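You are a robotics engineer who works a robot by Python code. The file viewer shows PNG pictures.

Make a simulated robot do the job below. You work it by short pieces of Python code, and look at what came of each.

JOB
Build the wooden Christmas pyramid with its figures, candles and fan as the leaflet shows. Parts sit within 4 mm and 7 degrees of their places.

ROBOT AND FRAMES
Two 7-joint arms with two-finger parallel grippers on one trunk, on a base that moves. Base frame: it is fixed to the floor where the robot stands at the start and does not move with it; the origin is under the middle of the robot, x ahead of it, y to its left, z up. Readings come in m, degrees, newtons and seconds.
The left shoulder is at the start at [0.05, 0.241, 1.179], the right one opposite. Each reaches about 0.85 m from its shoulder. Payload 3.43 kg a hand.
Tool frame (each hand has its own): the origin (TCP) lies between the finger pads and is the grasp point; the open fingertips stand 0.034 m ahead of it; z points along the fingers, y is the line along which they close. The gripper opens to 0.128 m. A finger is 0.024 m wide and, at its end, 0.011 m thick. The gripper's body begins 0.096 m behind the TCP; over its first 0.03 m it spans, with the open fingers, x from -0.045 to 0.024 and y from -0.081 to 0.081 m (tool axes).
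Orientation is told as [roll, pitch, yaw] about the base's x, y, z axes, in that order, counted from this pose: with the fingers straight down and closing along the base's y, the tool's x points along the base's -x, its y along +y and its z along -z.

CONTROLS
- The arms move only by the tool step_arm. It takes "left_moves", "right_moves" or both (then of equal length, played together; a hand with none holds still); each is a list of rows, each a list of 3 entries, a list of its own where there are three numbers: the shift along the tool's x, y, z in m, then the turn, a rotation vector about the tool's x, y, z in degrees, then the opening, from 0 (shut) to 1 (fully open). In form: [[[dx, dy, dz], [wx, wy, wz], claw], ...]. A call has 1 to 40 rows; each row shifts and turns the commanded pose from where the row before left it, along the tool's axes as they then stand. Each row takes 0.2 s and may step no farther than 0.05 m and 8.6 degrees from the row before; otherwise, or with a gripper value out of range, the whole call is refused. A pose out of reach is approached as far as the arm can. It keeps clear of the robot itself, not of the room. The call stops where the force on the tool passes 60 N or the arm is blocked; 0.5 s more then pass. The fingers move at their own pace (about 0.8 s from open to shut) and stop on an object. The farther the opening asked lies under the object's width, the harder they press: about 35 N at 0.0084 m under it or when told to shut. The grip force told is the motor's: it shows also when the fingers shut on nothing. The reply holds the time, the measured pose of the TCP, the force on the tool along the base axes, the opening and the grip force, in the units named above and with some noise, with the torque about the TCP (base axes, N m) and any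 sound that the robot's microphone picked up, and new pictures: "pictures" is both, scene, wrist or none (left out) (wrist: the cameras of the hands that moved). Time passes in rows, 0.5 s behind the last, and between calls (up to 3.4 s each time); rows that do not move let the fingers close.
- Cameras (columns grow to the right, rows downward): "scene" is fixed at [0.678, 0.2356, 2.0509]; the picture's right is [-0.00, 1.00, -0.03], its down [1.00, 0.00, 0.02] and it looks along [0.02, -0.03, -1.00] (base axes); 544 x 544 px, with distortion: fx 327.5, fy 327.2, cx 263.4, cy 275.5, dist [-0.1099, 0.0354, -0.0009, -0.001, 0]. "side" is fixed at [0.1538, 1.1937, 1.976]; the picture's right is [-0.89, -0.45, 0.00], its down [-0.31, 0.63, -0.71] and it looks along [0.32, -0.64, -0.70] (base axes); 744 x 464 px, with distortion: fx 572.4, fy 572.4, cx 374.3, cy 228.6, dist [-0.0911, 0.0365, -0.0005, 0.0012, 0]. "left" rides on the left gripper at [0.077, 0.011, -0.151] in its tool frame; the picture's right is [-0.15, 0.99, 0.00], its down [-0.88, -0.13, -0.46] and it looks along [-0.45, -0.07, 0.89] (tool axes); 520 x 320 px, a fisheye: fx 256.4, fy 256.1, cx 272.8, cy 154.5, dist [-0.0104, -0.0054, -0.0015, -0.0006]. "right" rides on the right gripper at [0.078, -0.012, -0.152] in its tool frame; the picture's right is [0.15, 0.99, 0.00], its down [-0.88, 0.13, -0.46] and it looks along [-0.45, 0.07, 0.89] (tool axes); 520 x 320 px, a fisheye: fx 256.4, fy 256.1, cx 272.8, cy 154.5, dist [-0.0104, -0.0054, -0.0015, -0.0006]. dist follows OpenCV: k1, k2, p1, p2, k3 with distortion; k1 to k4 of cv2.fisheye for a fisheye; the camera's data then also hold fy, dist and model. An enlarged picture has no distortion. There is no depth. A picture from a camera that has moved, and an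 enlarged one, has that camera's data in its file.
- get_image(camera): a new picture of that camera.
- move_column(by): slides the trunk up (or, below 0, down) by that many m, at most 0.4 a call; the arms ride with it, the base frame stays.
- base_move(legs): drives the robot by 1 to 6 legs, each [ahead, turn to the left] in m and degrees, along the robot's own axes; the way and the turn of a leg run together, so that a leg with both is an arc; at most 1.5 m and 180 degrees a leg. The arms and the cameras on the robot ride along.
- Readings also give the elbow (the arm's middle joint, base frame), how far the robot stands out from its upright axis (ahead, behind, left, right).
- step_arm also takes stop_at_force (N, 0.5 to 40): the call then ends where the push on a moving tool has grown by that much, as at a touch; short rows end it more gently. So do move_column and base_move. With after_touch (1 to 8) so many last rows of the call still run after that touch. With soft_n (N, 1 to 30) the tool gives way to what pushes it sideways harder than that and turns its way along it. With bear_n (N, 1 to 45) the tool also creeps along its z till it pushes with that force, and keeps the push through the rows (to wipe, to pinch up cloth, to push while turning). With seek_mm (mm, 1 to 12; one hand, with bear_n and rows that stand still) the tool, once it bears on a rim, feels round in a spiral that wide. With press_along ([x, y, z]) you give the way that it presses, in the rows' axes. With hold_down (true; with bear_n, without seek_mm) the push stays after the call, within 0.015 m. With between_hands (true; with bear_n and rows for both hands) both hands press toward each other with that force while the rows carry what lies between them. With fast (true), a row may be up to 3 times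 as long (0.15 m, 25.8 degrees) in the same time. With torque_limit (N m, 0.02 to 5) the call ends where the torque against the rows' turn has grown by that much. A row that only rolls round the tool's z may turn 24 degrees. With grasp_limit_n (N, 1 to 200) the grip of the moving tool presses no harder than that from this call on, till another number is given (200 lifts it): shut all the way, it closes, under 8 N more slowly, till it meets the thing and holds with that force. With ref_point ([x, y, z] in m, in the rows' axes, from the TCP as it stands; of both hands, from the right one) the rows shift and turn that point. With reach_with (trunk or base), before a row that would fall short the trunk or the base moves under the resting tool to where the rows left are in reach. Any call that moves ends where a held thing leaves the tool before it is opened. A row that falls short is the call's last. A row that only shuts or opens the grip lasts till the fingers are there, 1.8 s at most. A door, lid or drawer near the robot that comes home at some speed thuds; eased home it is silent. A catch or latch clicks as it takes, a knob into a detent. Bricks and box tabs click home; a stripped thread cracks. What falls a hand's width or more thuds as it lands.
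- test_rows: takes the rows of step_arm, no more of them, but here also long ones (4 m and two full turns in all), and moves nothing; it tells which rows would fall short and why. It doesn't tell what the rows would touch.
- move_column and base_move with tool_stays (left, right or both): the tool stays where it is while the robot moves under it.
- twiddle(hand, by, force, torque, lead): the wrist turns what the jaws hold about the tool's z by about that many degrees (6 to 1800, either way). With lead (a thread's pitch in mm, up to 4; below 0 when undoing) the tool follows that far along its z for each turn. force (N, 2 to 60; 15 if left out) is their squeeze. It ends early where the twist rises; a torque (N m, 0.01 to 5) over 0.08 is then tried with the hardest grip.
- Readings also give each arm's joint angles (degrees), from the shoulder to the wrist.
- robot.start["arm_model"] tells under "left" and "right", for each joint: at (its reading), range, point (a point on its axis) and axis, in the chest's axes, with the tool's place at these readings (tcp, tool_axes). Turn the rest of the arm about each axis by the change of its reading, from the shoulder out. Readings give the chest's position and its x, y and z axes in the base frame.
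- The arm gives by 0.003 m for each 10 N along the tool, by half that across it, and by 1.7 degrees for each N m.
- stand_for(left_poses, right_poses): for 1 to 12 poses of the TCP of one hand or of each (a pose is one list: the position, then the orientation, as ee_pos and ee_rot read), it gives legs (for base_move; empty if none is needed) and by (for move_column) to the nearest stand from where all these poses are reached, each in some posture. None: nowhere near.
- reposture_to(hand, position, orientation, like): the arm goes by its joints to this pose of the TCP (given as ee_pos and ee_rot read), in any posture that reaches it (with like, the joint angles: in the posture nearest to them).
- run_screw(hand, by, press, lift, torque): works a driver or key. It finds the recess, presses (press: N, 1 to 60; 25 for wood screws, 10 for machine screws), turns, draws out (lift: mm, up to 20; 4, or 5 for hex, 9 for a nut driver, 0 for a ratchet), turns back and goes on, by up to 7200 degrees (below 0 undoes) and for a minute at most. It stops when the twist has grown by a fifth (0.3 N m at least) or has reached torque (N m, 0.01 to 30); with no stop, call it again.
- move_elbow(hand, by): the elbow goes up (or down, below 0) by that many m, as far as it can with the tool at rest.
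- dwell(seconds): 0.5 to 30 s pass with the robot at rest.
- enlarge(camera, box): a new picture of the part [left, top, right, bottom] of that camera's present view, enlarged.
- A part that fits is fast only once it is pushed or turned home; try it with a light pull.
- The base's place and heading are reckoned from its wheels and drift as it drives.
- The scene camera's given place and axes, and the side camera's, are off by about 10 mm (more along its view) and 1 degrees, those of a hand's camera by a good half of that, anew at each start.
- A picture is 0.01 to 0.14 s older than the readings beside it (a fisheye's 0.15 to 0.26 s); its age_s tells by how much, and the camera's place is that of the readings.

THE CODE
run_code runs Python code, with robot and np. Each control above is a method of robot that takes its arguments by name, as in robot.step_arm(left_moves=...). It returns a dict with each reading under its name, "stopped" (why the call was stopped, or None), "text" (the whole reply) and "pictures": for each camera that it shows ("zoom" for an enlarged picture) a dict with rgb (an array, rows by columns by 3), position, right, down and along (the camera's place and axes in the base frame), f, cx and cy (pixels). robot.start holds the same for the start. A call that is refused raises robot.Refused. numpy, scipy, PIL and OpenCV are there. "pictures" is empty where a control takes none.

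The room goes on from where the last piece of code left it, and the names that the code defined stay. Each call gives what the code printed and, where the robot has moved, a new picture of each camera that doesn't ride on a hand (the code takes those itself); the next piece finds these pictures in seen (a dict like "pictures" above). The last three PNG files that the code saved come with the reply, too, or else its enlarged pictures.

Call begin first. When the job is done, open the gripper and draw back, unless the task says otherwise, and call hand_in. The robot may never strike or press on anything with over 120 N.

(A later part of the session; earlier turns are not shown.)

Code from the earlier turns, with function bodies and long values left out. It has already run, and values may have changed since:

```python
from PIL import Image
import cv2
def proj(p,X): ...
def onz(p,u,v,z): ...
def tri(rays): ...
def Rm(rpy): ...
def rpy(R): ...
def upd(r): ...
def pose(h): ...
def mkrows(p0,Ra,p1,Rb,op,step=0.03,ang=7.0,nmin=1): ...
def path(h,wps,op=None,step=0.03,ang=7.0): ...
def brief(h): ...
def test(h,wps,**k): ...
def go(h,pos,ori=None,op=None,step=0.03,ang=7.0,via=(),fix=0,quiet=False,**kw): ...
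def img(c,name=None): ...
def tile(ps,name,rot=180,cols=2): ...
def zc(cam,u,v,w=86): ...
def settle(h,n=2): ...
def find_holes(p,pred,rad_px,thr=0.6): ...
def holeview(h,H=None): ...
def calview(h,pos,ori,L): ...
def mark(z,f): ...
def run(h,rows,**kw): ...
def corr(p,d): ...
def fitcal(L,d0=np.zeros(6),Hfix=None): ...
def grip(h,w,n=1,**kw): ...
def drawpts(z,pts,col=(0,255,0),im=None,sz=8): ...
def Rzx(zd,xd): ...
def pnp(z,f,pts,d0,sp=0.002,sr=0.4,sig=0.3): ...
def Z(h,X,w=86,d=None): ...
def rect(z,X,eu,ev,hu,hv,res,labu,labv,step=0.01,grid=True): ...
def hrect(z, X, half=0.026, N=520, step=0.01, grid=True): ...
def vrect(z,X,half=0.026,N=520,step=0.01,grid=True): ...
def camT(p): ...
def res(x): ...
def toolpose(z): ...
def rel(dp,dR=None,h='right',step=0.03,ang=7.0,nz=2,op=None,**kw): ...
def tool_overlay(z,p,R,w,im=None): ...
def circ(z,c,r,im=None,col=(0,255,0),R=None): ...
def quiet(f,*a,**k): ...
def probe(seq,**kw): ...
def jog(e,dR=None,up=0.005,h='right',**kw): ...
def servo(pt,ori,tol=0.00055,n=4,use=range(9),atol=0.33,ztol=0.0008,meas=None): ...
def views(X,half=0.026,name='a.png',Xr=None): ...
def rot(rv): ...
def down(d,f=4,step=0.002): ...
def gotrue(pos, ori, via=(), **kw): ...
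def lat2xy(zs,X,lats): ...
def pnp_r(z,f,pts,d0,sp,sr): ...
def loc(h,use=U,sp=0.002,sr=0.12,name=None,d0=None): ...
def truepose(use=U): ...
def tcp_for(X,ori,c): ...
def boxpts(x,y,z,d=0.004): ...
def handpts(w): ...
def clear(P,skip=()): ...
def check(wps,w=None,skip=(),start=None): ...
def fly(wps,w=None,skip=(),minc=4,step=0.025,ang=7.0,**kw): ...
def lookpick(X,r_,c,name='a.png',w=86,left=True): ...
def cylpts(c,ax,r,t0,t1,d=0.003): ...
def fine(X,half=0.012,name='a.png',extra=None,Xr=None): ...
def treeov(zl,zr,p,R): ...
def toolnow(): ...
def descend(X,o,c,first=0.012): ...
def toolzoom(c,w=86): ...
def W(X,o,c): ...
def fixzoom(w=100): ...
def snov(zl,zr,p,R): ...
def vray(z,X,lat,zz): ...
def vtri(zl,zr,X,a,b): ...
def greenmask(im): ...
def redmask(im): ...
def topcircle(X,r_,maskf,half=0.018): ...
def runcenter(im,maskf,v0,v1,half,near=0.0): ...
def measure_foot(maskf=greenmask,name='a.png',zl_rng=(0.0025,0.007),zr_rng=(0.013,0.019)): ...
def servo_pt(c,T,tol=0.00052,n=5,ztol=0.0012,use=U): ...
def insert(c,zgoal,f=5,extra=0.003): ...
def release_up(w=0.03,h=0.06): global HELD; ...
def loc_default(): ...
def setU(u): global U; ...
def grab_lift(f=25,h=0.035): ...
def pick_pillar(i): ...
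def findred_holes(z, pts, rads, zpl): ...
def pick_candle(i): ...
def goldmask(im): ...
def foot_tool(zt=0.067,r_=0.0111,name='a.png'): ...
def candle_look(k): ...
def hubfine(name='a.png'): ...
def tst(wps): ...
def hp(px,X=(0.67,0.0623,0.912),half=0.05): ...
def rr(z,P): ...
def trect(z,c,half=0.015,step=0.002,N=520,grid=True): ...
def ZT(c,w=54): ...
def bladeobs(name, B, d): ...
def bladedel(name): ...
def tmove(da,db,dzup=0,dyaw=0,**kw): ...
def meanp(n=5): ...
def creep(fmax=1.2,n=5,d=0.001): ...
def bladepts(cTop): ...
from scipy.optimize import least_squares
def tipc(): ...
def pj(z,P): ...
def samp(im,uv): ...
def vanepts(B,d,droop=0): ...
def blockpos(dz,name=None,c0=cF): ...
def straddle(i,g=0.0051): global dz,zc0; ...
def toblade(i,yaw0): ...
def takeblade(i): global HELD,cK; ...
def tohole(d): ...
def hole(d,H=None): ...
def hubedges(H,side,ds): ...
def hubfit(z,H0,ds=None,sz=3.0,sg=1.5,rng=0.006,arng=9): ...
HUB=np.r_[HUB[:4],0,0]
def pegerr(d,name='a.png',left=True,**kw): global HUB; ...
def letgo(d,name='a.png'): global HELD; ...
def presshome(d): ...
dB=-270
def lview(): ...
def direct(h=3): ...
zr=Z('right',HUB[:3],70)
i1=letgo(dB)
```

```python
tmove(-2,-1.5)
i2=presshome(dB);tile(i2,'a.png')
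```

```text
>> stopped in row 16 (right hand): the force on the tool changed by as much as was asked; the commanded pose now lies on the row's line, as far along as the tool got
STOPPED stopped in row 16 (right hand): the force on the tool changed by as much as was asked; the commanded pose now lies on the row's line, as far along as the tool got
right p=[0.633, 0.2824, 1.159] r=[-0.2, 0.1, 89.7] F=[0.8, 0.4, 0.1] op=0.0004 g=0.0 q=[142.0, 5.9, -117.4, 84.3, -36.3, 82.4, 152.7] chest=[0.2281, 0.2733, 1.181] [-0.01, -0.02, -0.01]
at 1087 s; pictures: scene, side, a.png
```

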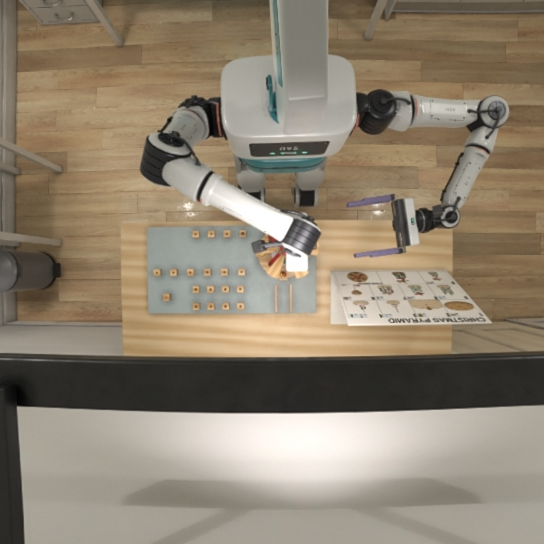

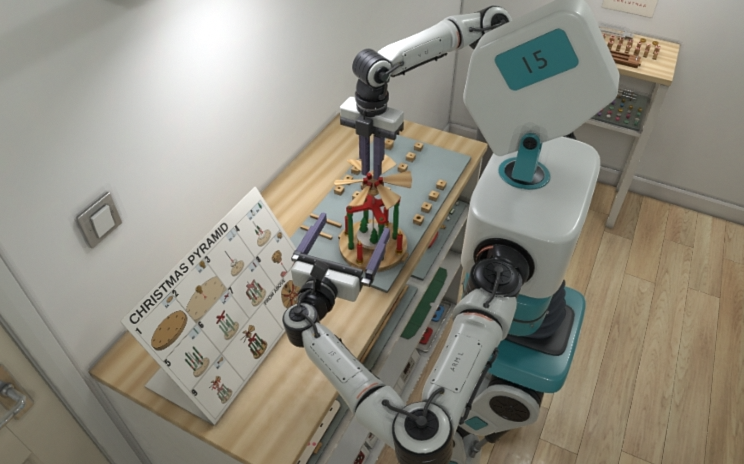

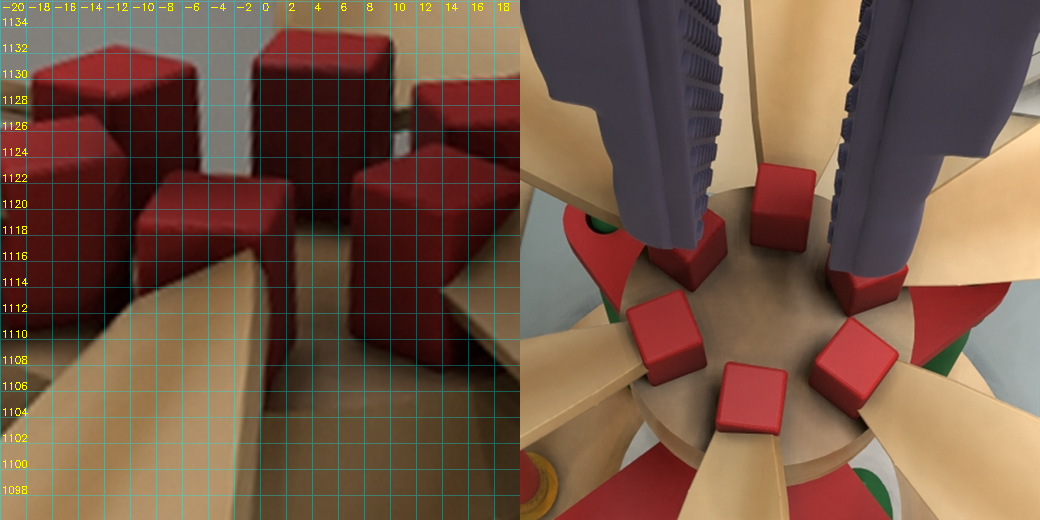

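```python
fly([([0.634,0.270,1.19],[0,0,-270.3])],w=0.09)
zr=Z('right',[0.634,0.27,1.12],80)
zw=Z('right',[0.634,0.27,1.12],280)
zl=Z('left',[0.636,0.27,1.11],150)
p,R=toolpose(zr);print(p,rpy(R))
tile([hrect(zr,[0.634,0.270,1.1245],0.03,step=0.005),hrect(zw,[0.634,0.270,1.118],0.1,step=0.02),vrect(zl,[0.636,0.27,1.11],0.1,step=0.02),hrect(zw,[0.634,0.270,1.0483],0.07,step=0.01)],'a.png')
```

```text
clear [(np.float64(14.9), 'F-210v3')]
right p=[0.6336, 0.2702, 1.1905] r=[0.3, 0.0, 89.6] F=[-0.2, 0.1, -0.2] op=0.0902 g=0.1 q=[143.4, 7.2, -116.4, 80.8, -35.1, 87.6, 150.6] chest=[0.2282, 0.2733, 1.181]
[0.6348 0.2721 1.1908] [ 0.3865 -0.0331 89.6843]
at 1089 s; pictures: scene, side, a.png
```

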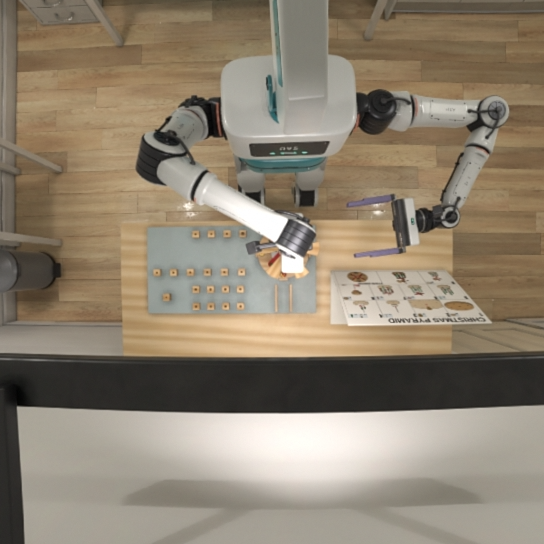

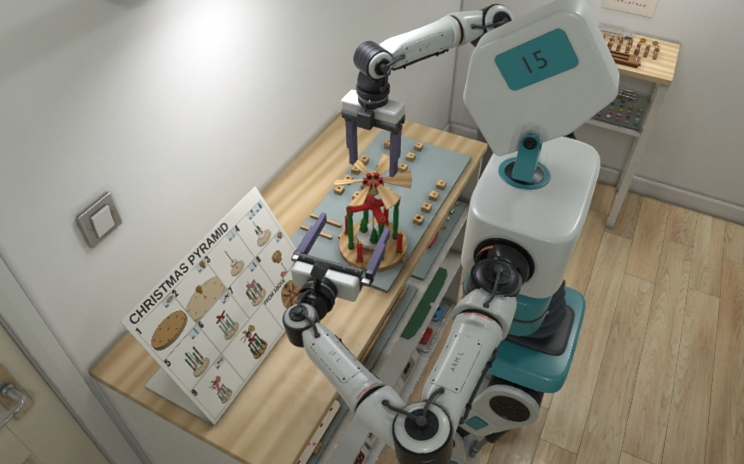

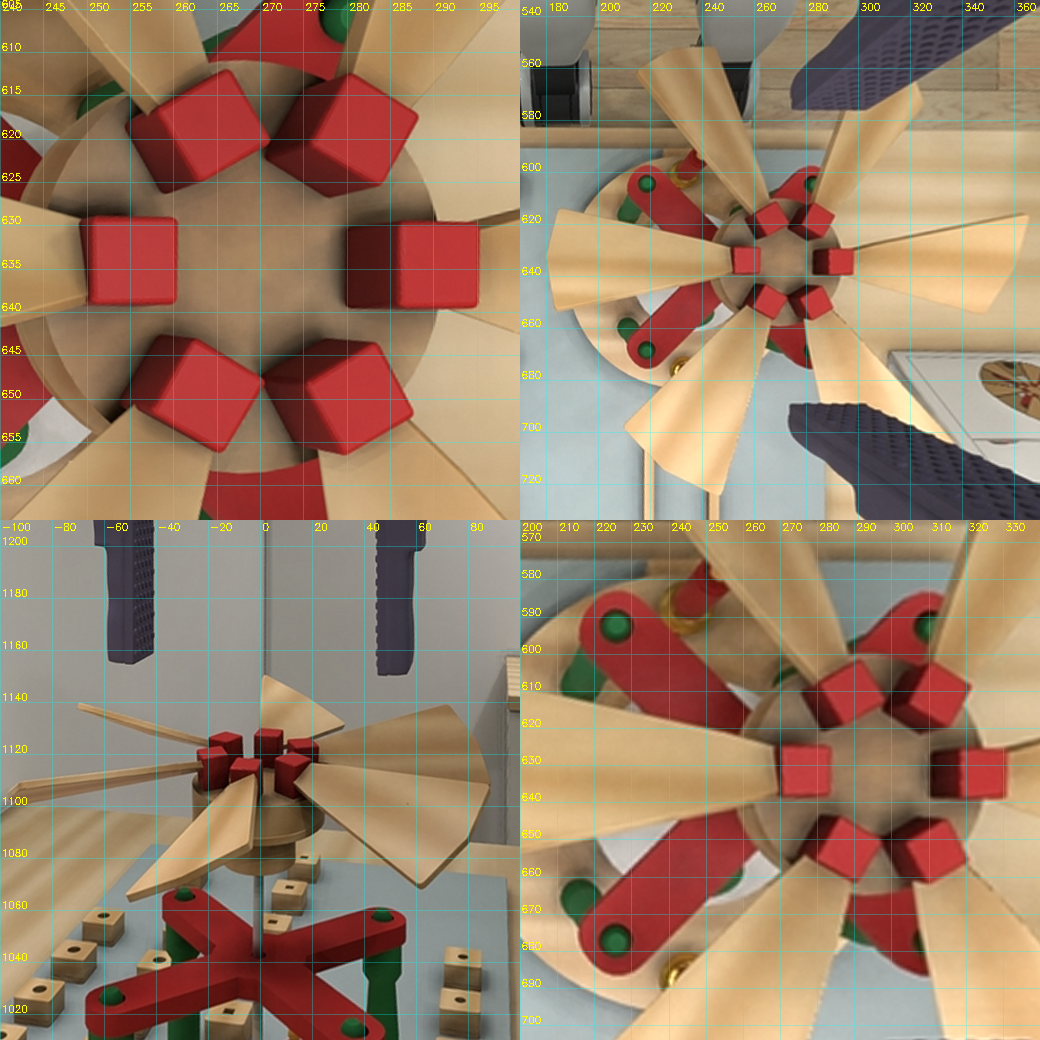

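```python
grip('right',0.020,3)
rel([-0.0005,0.0006,-0.024],step=0.006,nz=2,stop_at_force=3);print(brief('right'))
r=down(0.012,f=1.5,step=0.001)
XF=np.array([0.636,0.27,1.105])
la=vrect(Z('left',XF,60),XF,0.04,step=0.005)
r=rel([0.0007,-0.0039,0],step=0.001,nz=4,bear_n=3);print(brief('right'))
lb=vrect(Z('left',XF,60),XF,0.04,step=0.005)
tile([la,lb],'a.png')
```

```text
right p=[0.6345, 0.2691, 1.1652] r=[0.3, 0.1, 89.7] F=[1.1, 0.1, 0.1] op=0.021 g=0.2 q=[142.2, 7.7, -117.4, 84.5, -36.4, 83.8, 151.8] chest=[0.2282, 0.2734, 1.181]
   >> stopped in row 9 (right hand): the force on the tool changed by as much as was asked; the commanded pose now lies on the row's line, as far along as the tool got
STOPPED stopped in row 9 (right hand): the force on the tool changed by as much as was asked; the commanded pose now lies on the row's line, as far along as the tool got
right p=[0.6341, 0.2697, 1.1602] r=[0.1, 0.1, 89.7] F=[-0.3, -0.6, 0.1] op=0.0195 g=0.0 q=[142.0, 7.7, -117.6, 85.5, -36.8, 82.7, 152.1] chest=[0.2283, 0.2733, 1.181] [0.03, -0.01, 0.04]
right p=[0.634, 0.267, 1.1588] r=[0.1, 0.0, 89.7] F=[-0.1, 0.2, 2.9] op=0.0195 g=0.0 q=[142.1, 8.4, -117.8, 86.0, -37.1, 82.6, 152.0] chest=[0.2281, 0.2733, 1.1809]
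at 1101 s; pictures: scene, side, a.png
```

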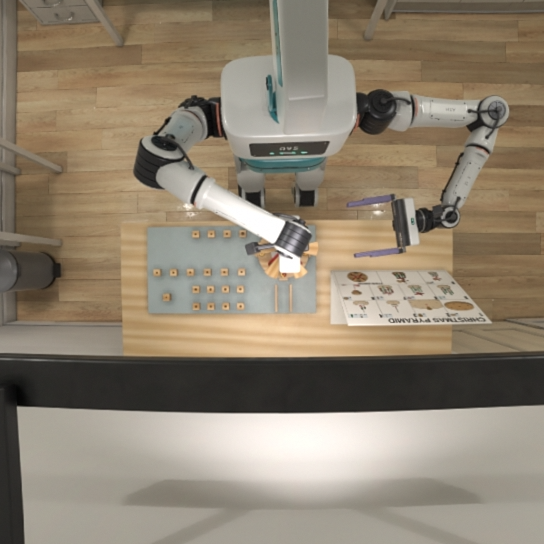

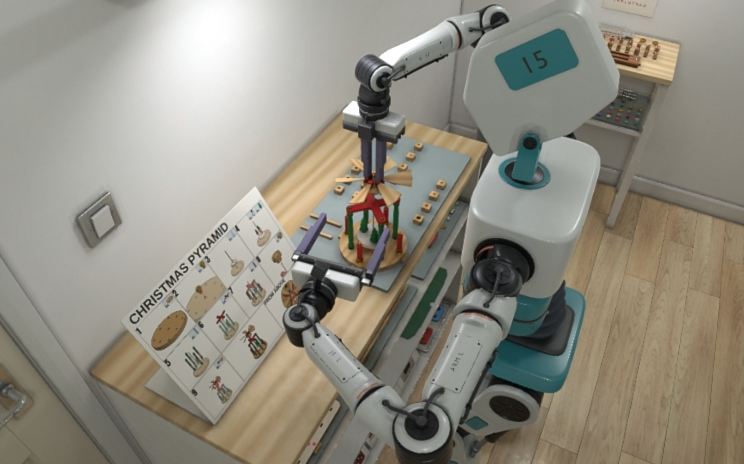

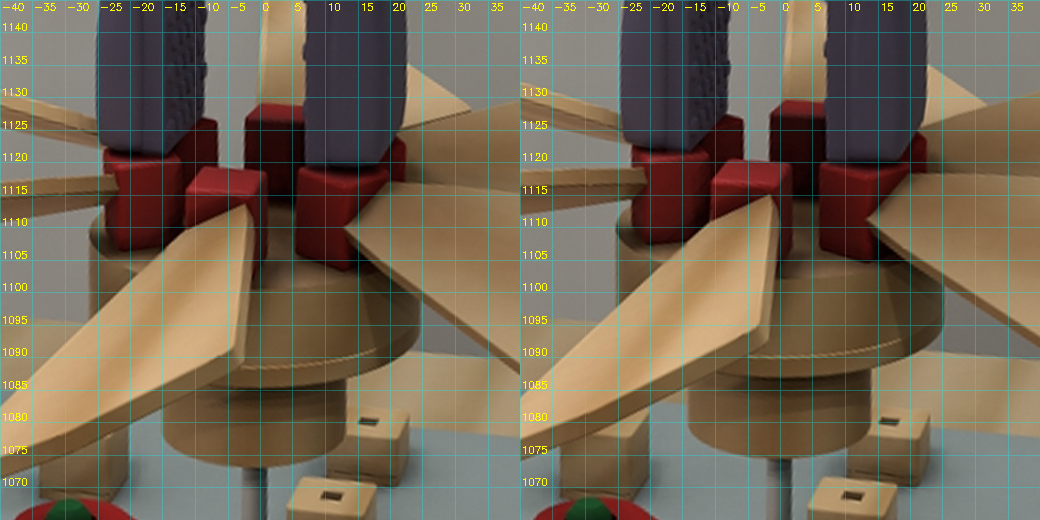

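```python
rel([0,0,0.004],step=0.0005,nz=2);rel([0,0,0.028],step=0.006,nz=1)
grip('right',0.09,3)
def fanlook(name='a.png'):
    zr=Z('right',[0.634,0.27,1.12],80)
    zw=Z('right',[0.634,0.27,1.12],280)
    zl=Z('left',[0.636,0.27,1.11],150)
    p,R=toolpose(zr);print(p,rpy(R))
    tile([hrect(zr,[0.634,0.270,1.1255],0.03,step=0.005),hrect(zw,[0.634,0.270,1.118],0.1,step=0.02),vrect(zl,[0.636,0.27,1.11],0.1,step=0.02),hrect(zw,[0.634,0.270,1.0465],0.07,step=0.01)],name)
    return zr,zw,zl
zr,zw,zl=fanlook()
```

```text
[0.6362 0.27   1.1904] [ 0.0686  0.052  89.6966]
at 1107 s; pictures: scene, side, a.png
```

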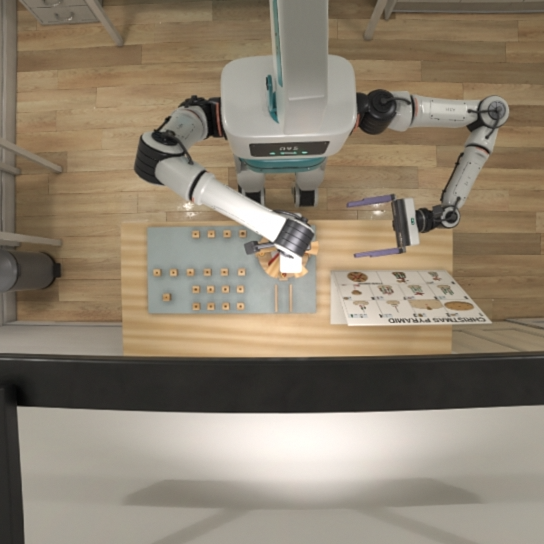

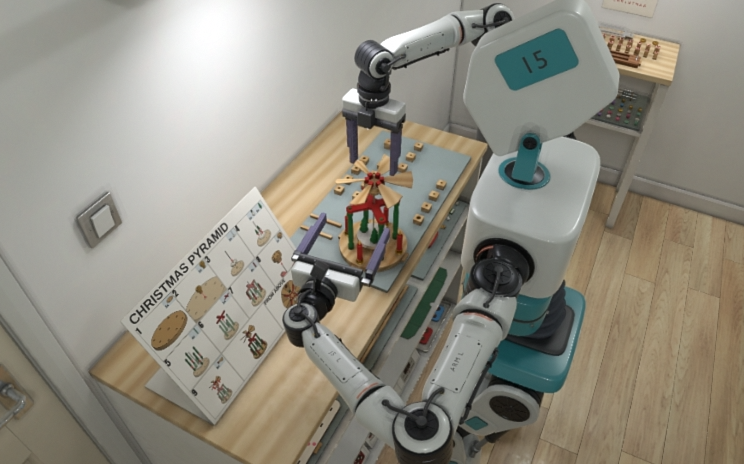

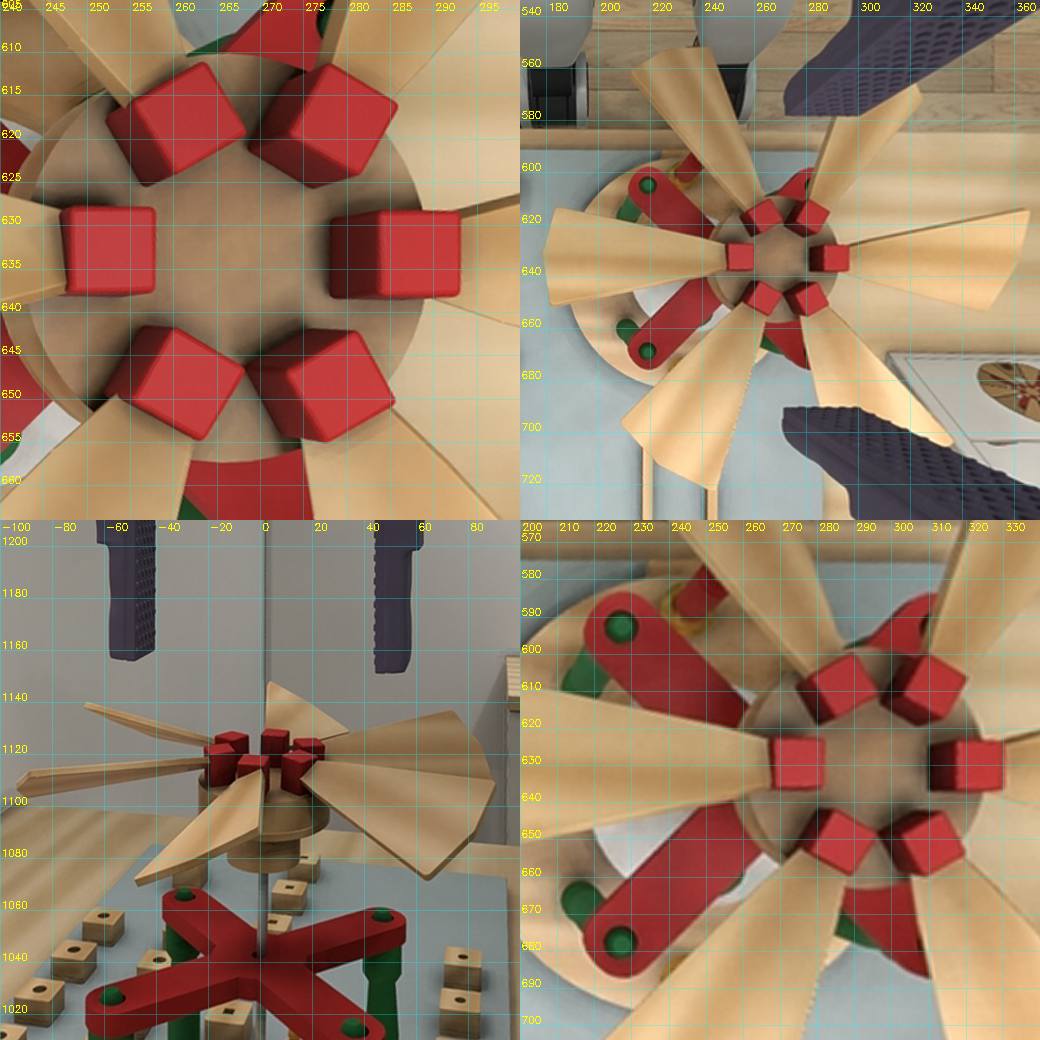

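```python
X0=np.array([0.636,0.27,1.11])
zlA=Z('left',X0+[0.045,0.01,0],86);zlB=Z('left',X0+[-0.045,-0.01,0],86)
def vr2(z,X,hu,hv,res):
    n=X-z['position'];n[2]=0;n/=np.linalg.norm(n);eu=np.cross(n,[0,0,1.])
    return rect(z,X,eu,np.array([0,0,-1.]),hu,hv,res,(0,1),(X[2],-1),0.01,False),eu
A,eu=vr2(zlA,X0,0.1,0.05,0.000125);B,_=vr2(zlB,X0,0.1,0.05,0.000125)
im=A.copy();im[:,800:]=B[:,800:]
Image.fromarray(im).save('a.png')
Image.fromarray(hrect(zw,[0.634,0.270,1.118],0.1,N=1000,grid=False)).save('b.png')
```

```text
at 1107 s; pictures: a.png, b.png
```

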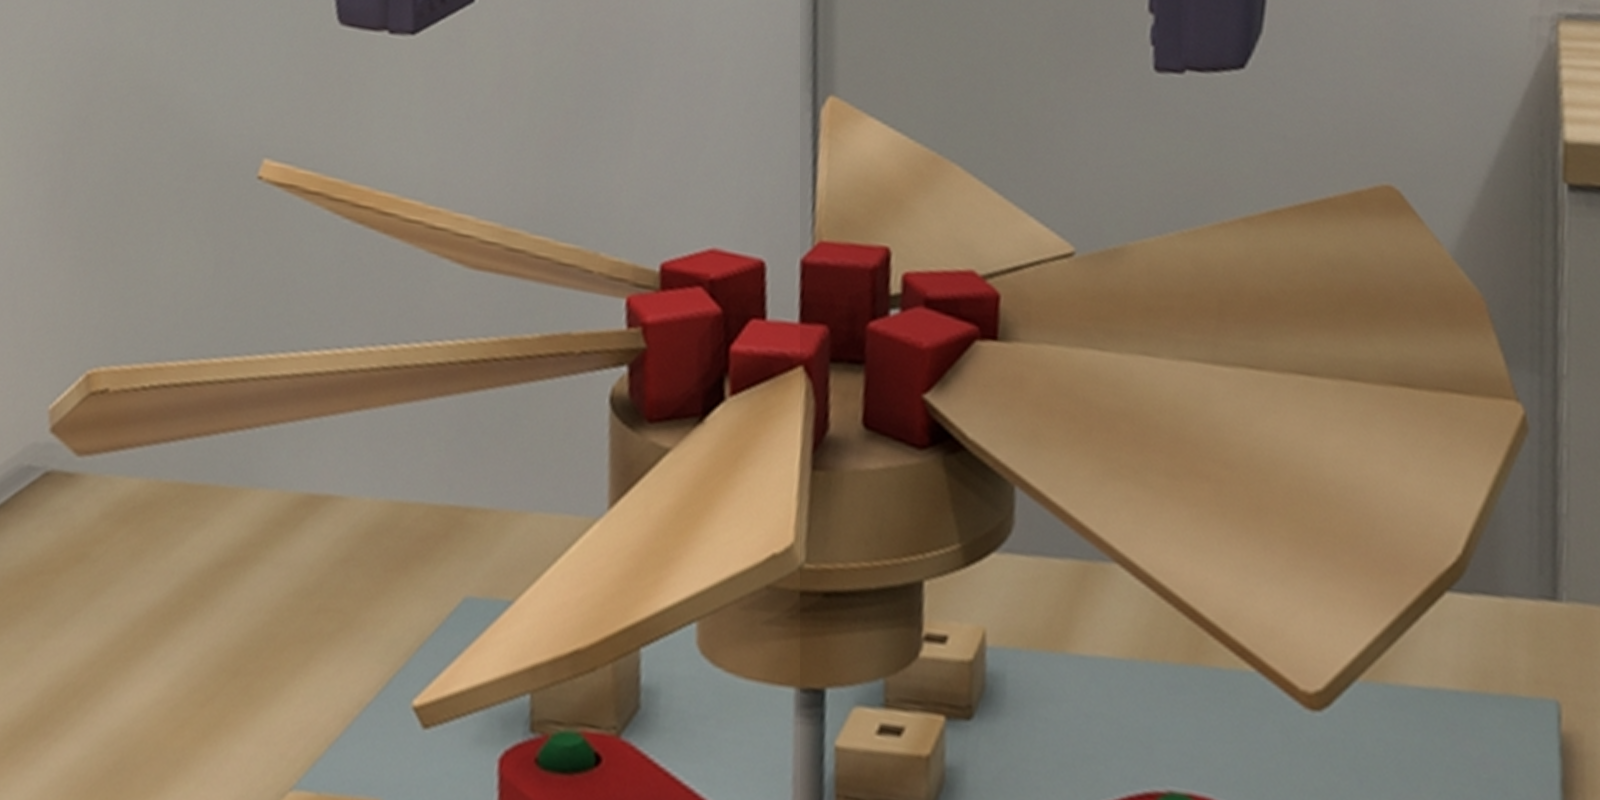

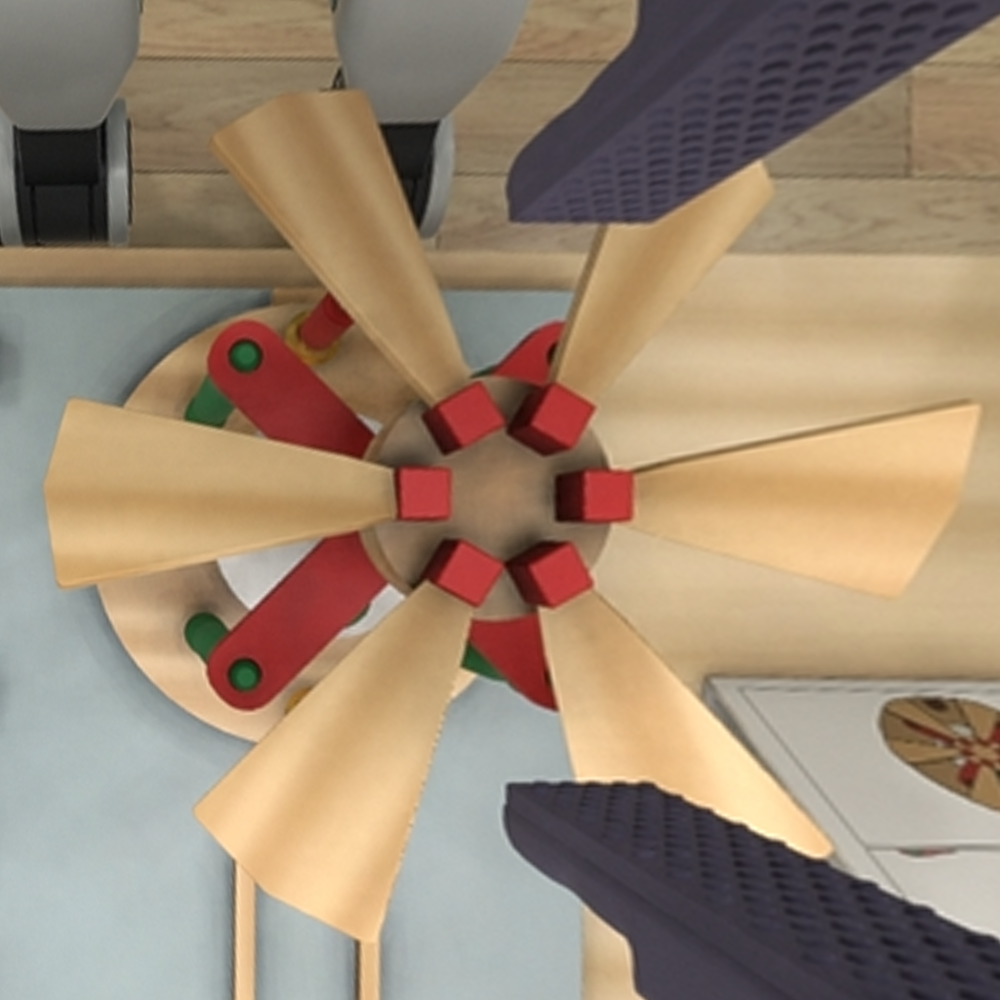

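```python
def lray(px):
    P=X0+eu*(px[0]-800)*0.000125+np.array([0,0,-1.])*(px[1]-400)*0.000125;return rr(zlA,P)
def rray(px): return rr(zw,np.array([0.634+(px[1]-500)*0.0002,0.27+(px[0]-500)*0.0002,1.118]))
up={30:(92,370),-30:(264,160),-90:(832,96),-150:(1393,184),150:(1524,404),90:(795,543)}
def resf(x):
    out=[]
    for d,px in up.items():
        a=np.radians(d+x[2]);q=x[:2]+x[3]*np.array([np.cos(a),np.sin(a)])+0.0189*np.array([-np.sin(a),np.cos(a)])
        o,v=lray(px);n=np.array([-v[1],v[0]])/np.hypot(*v[:2]);out.append((q-o[:2])@n*1000)
    return np.r_[out,(x[1]-0.27)*300,(x[3]-0.0867)*300]
s=least_squares(resf,[0.635,0.27,0,0.0867],x_scale=[.001,.001,1,.001]);x=s.x;print(x,s.fun.round(2))
Q=[]
for d,px in up.items():
    a=np.radians(d+x[2]);q=x[:2]+x[3]*np.array([np.cos(a),np.sin(a)])+0.0189*np.array([-np.sin(a),np.cos(a)])
    o,v=lray(px);t=(q-o[:2])@v[:2]/(v[:2]@v[:2]);Q.append([*(q-x[:2]),o[2]+t*v[2]]);print(d,round(Q[-1][2]*1000,1))
Q=np.array(Q);c=np.linalg.lstsq(np.c_[Q[:,:2],np.ones(6)],Q[:,2],rcond=None)[0];print('tilt deg',np.degrees(c[:2]),'mean z',c[2],'level blade would be',1.110+0.0065+0.010)
```

```text
[ 0.6338  0.2705 -0.6432  0.0889] [-0.39  0.08  0.07  0.08 -0.19  0.33  0.16  0.65]
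30 1127.2
-30 1128.9
-90 1128.6
-150 1126.7
150 1124.9
90 1125.3
tilt deg [ 0.995  -0.8776] mean z 1.1269342059830831 level blade would be 1.1265
at 1107 s; pictures: none, as the robot has not moved
```

```python
grip('right',0.020,3)
rel([-0.003,0.0008,-0.024],step=0.006,nz=2,stop_at_force=3);print(brief('right'))
r=down(0.012,f=1.5,step=0.001)
r=rel([0.002,-0.0005,0],step=0.001,nz=4,bear_n=3);print(brief('right'))
rel([0,0,0.004],step=0.0005,nz=2);rel([0,0,0.028],step=0.006,nz=1)
grip('right',0.09,3)
zr,zw,zl=fanlook()
```

```text
right p=[0.6306, 0.2685, 1.1668] r=[0.1, 0.0, 89.8] F=[-0.3, 0.1, 0.6] op=0.0196 g=0.0 q=[142.5, 8.3, -117.1, 85.5, -36.7, 83.6, 152.1] chest=[0.2282, 0.2734, 1.181]
   >> stopped in row 10 (right hand): the force on the tool changed by as much as was asked; the commanded pose now lies on the row's line, as far along as the tool got
STOPPED stopped in row 10 (right hand): the force on the tool changed by as much as was asked; the commanded pose now lies on the row's line, as far along as the tool got
right p=[0.6315, 0.2676, 1.1605] r=[0.1, 0.0, 89.8] F=[0.5, 0.0, 1.0] op=0.0196 g=0.1 q=[142.1, 8.4, -117.3, 86.4, -37.1, 82.6, 152.5] chest=[0.2281, 0.2733, 1.181] [0.03, 0.0, 0.01]
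right p=[0.6331, 0.2676, 1.1591] r=[0.1, 0.0, 89.8] F=[-0.1, -0.2, 2.8] op=0.0195 g=0.0 q=[141.9, 8.4, -117.4, 86.1, -37.3, 82.6, 152.2] chest=[0.228, 0.2733, 1.181]
[0.634  0.2691 1.19  ] [-0.034   0.0441 89.7084]
at 1124 s; pictures: scene, side, a.png
```

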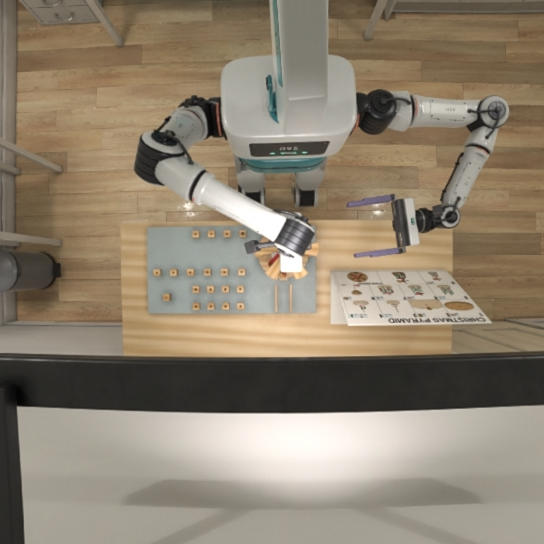

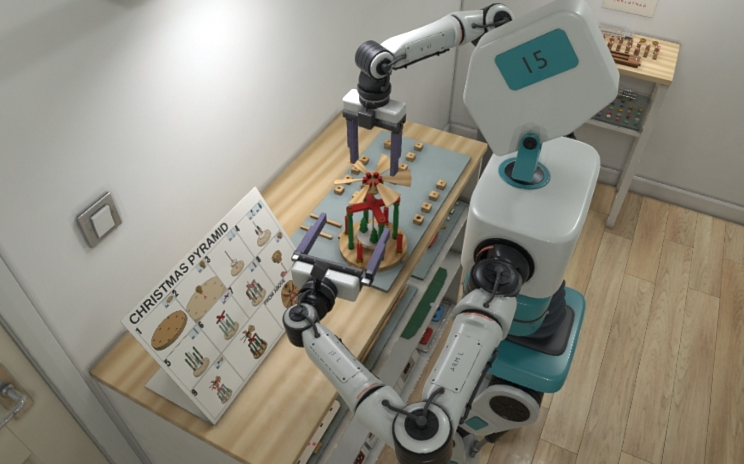

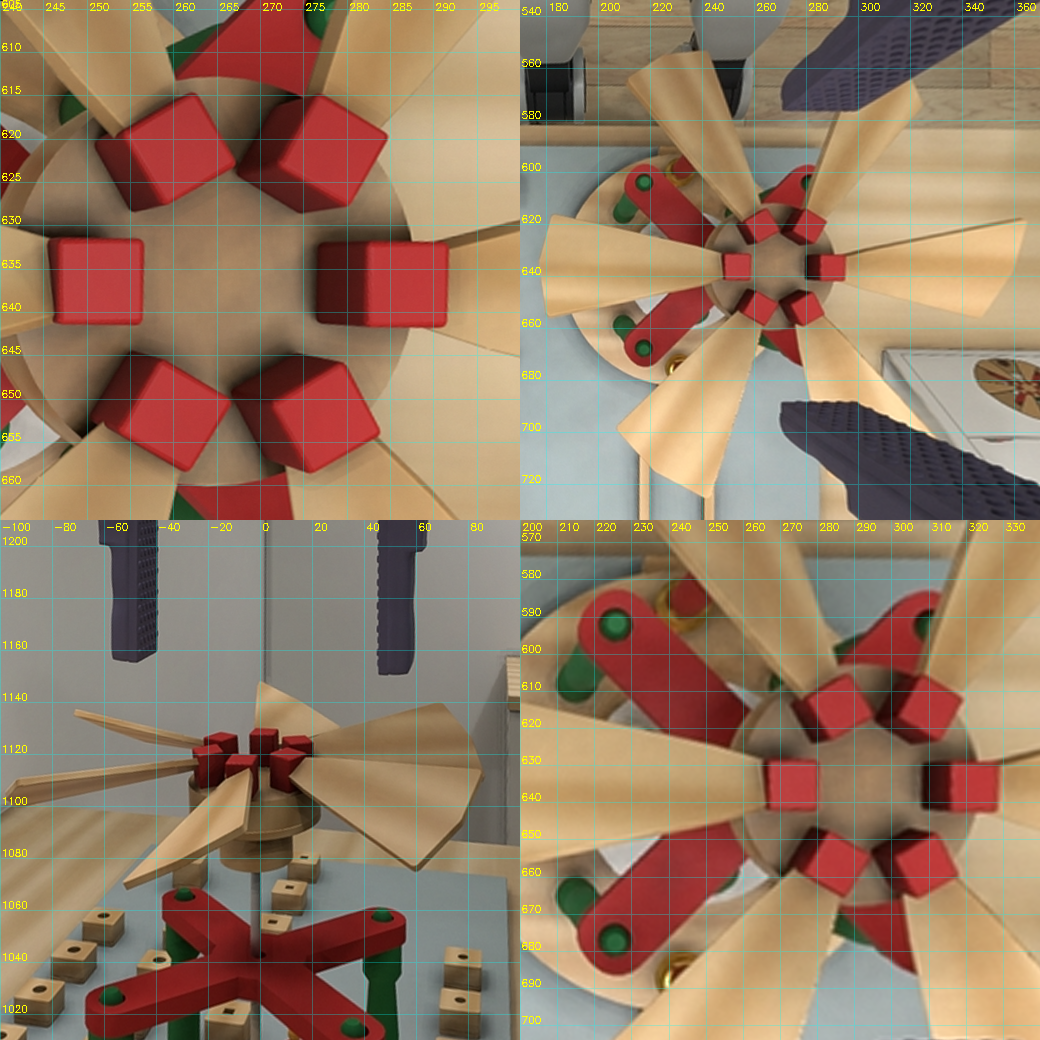

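```python
p,_=pose('right')
fly([([p[0],p[1],1.215],[0,0,-270.3]),([0.64,0.10,1.215],[0,0,-200]),([0.62,0.02,1.20],[0,0,-100]),([0.58,0.0,1.18],[0,0,0])],w=0.128)
pl,Rl=pose('left')
go('left',pl+[0,0.0,-0.135],Rl,step=0.02);settle('left',3)
X=np.array([0.635,0.27,1.10])
z1=Z('left',X,150);z2=Z('left',[0.635,0.27,0.965],150)
tile([vrect(z1,X,0.1,N=800,step=0.02),vrect(z2,np.array([0.635,0.27,0.965]),0.1,N=800,step=0.02)],'a.png')
zs=robot.enlarge(camera='scene',box=[240,205,335,300])['pictures']['zoom']
zd=robot.enlarge(camera='side',box=[300,145,460,280])['pictures']['zoom']
tile([zs['rgb'],zd['rgb']],'b.png')
```

```text
clear [(np.float64(27.5), 'F-210v3'), (np.float64(50.3), 'F-90v3'), (np.float64(48.5), 'F-90v3'), (np.float64(99.9), 'F-90v3')]
right p=[0.5786, -0.003, 1.1803] r=[0.2, 0.0, -0.1] F=[0.5, -0.2, 0.1] op=0.1277 g=0.1 q=[131.1, 60.4, -93.1, 110.9, -57.8, 112.1, -122.4] chest=[0.2299, 0.2726, 1.1819]
left p=[0.581, 0.4782, 1.0124] r=[146.8, 89.7, -115.8] F=[0.0, -0.8, -0.5] op=0.128 g=0.1 q=[77.0, 83.9, -109.4, 110.5, 6.5, 58.8, -125.2] chest=[0.2298, 0.2726, 1.182]
at 1136 s; pictures: scene, side, a.png, b.png
```

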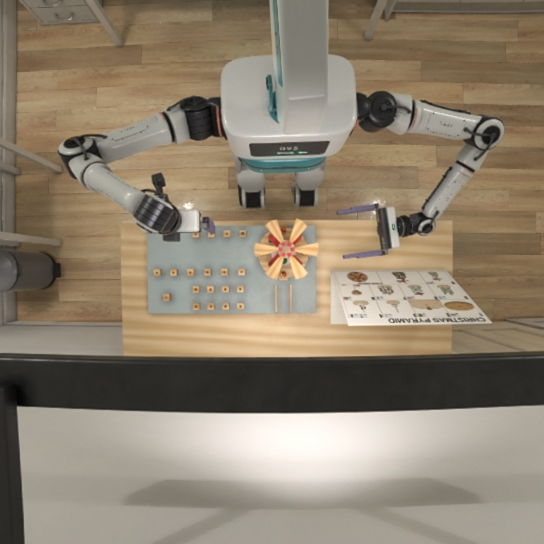

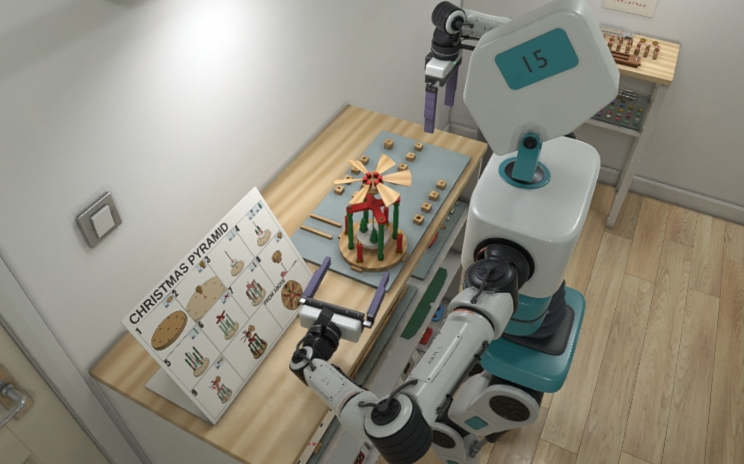

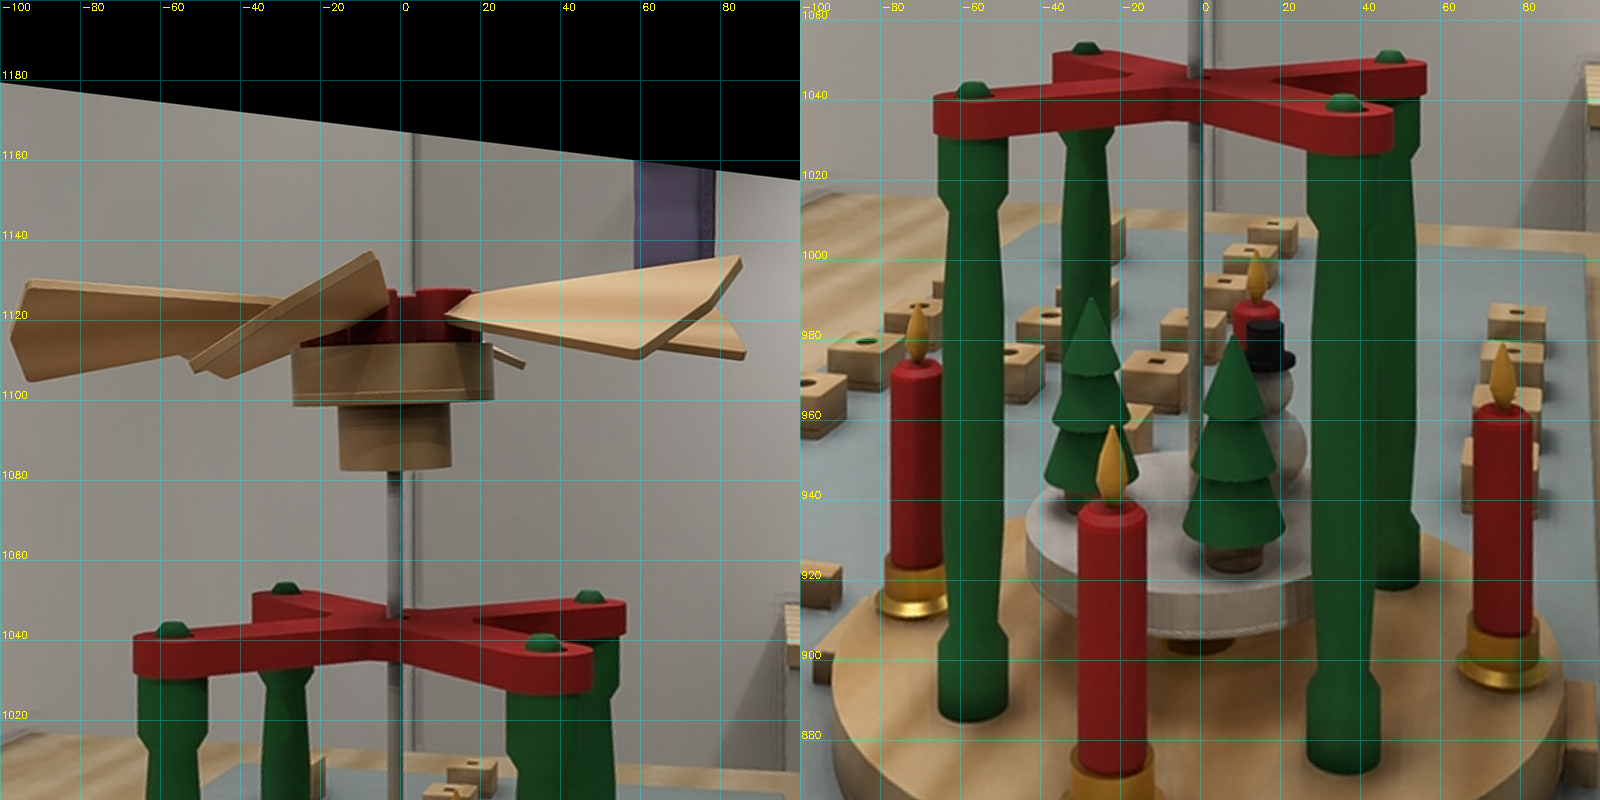

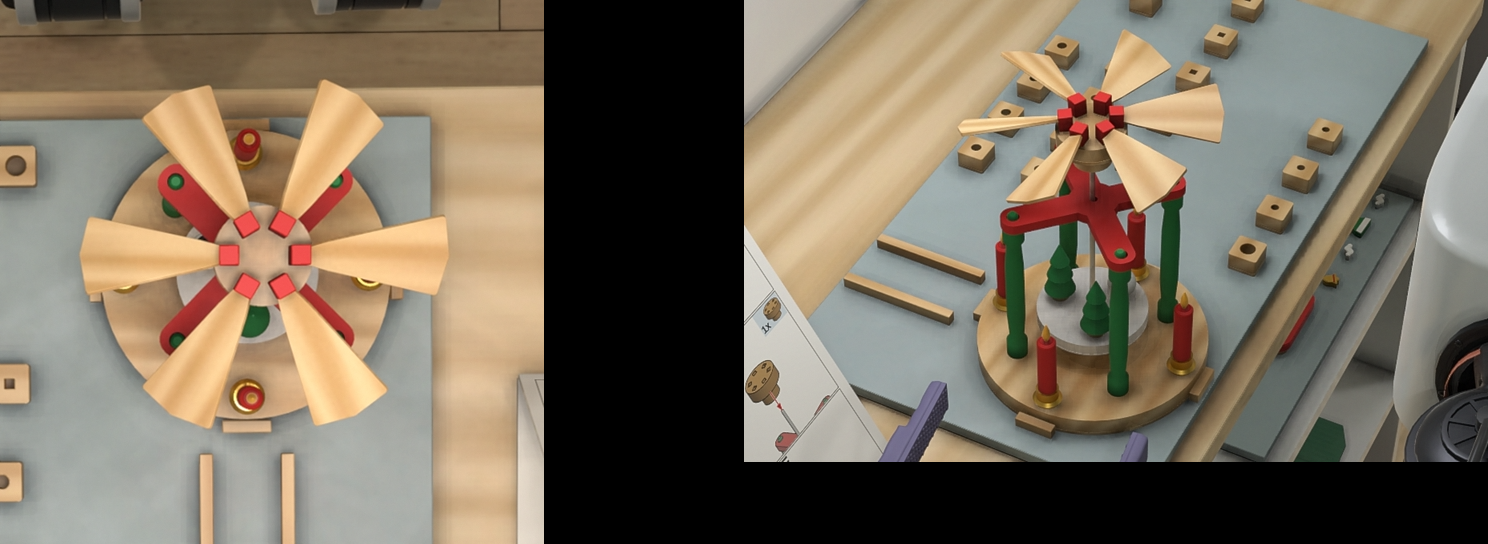

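```python
fly([([0.56,0.07,1.10],[0,0,55])],w=0.128)
zs=Z('right',[0.625,0.255,0.965],110)
pl,Rl=pose('left')
wp=[(pl+[-0.03,0.05,0.10],Rl),(pl+[-0.06,0.08,0.16],Rl)]
t=robot.test_rows(left_moves=path('left',wp,None,1.0,60)[0])['text'];print(t)
if 'every row is in reach' in t:
    go('left',wp[1][0],Rl,via=[wp[0]],step=0.02);settle('left',2)
zf=robot.enlarge(camera='scene',box=[325,262,420,330])['pictures']['zoom']
tile([zs,zf],'a.png')
```

```text
clear [(np.float64(101.0), 'F-150v3')]
right p=[0.562, 0.0721, 1.0995] r=[0.0, -0.1, 55.1] F=[0.8, -1.1, 0.0] op=0.1277 g=0.0 q=[117.7, 54.7, -88.5, 124.5, -62.9, 100.3, -161.5] chest=[0.2299, 0.2728, 1.1801]
every row is in reach
left p=[0.5214, 0.5586, 1.1734] r=[101.8, 89.7, -160.8] F=[-0.5, 0.1, -0.6] op=0.128 g=0.0 q=[88.0, 108.1, -89.1, 117.3, 0.5, 74.5, -91.0] chest=[0.2276, 0.2729, 1.1773]
at 1142 s; pictures: scene, side, a.png
```

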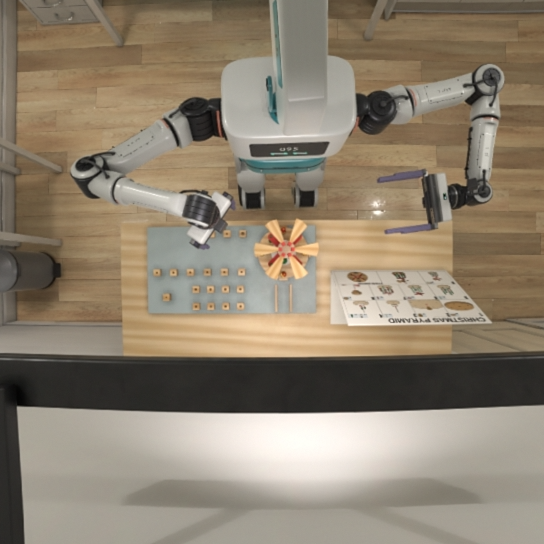

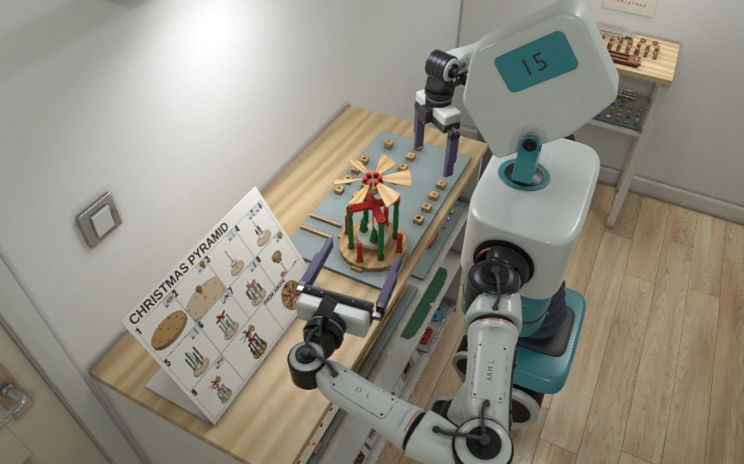

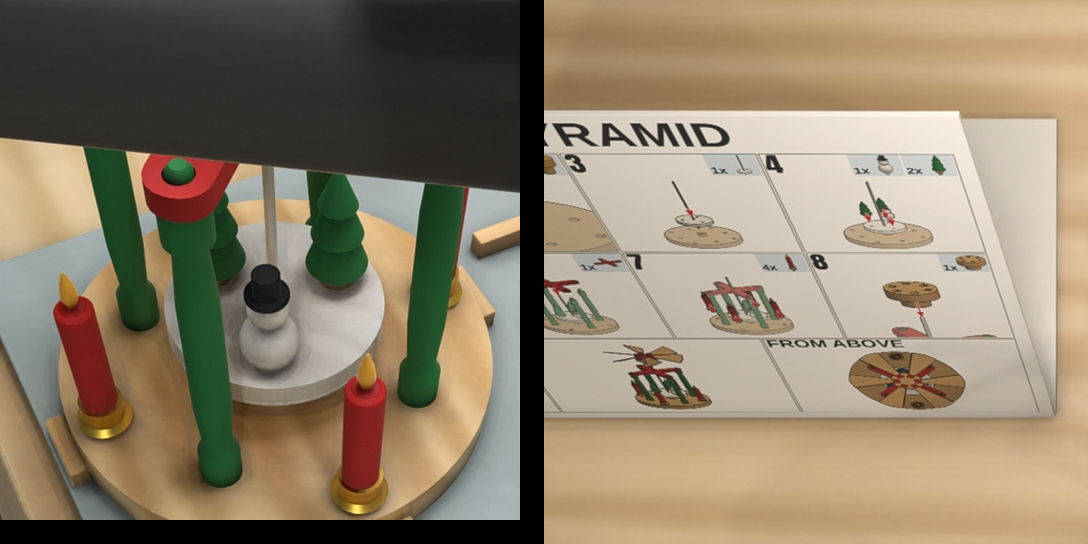

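```python
fly([([0.56,-0.04,1.16],[0,0,0])],w=0.128)
s0=robot.enlarge(camera='scene',box=[240,205,335,300])['pictures']['zoom']
r=robot.dwell(seconds=15);print(r['text'][:600])
s1=robot.enlarge(camera='scene',box=[240,205,335,300])['pictures']['zoom']
zd=robot.enlarge(camera='side',box=[300,145,460,280])['pictures']['zoom']
g=lambda s:cv2.GaussianBlur(s['rgb'].astype(np.float32),(0,0),1.5)
d=np.abs(g(s0)/g(s0).mean()-g(s1)/g(s1).mean()).mean(2);print('change',d.mean(),d.max())
tile([s0['rgb'],s1['rgb'],zd['rgb']],'a.png')
```

```text
clear [(np.float64(99.3), 'F-90v3')]
right p=[0.562, -0.0395, 1.1585] r=[-0.1, -0.1, 0.0] F=[0.2, 0.4, 0.1] op=0.1277 g=0.0 q=[129.6, 68.9, -91.4, 115.4, -60.2, 115.0, -125.8] chest=[0.2282, 0.2723, 1.1764]
t: 1159.6
left_ee_pos: [0.5219, 0.5569, 1.1736]
left_ee_rot: [136.3, 89.7, -126.2]
left_wrist_force: [-0.6, -0.5, 0.2]
left_mean force: [0.05, -0.02, 0.02]
left_wrist_torque: [0.0, -0.02, -0.01]
left_opening: 0.128
left_finger_force: 0.0
left_joint angles: [91.0, 107.9, -91.6, 117.2, -0.3, 74.5, -90.4]
left_elbow: [0.1923, 0.8121, 1.175]
right_ee_pos: [0.562, -0.0395, 1.1585]
right_ee_rot: [-0.1, -0.1, 0.0]
right_wrist_force: [-0.2, -0.3, 0.0]
right_mean force: [-0.03, 0.01, 0.02]
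right_wrist_torque: [0.0, 0.02, 0.0]
right_opening: 0.1277
right_finger_force: 0.1
right_joint angles: [129.6, 68.
change 0.0018160801 0.043609124
at 1160 s; pictures: scene, side, a.png
```

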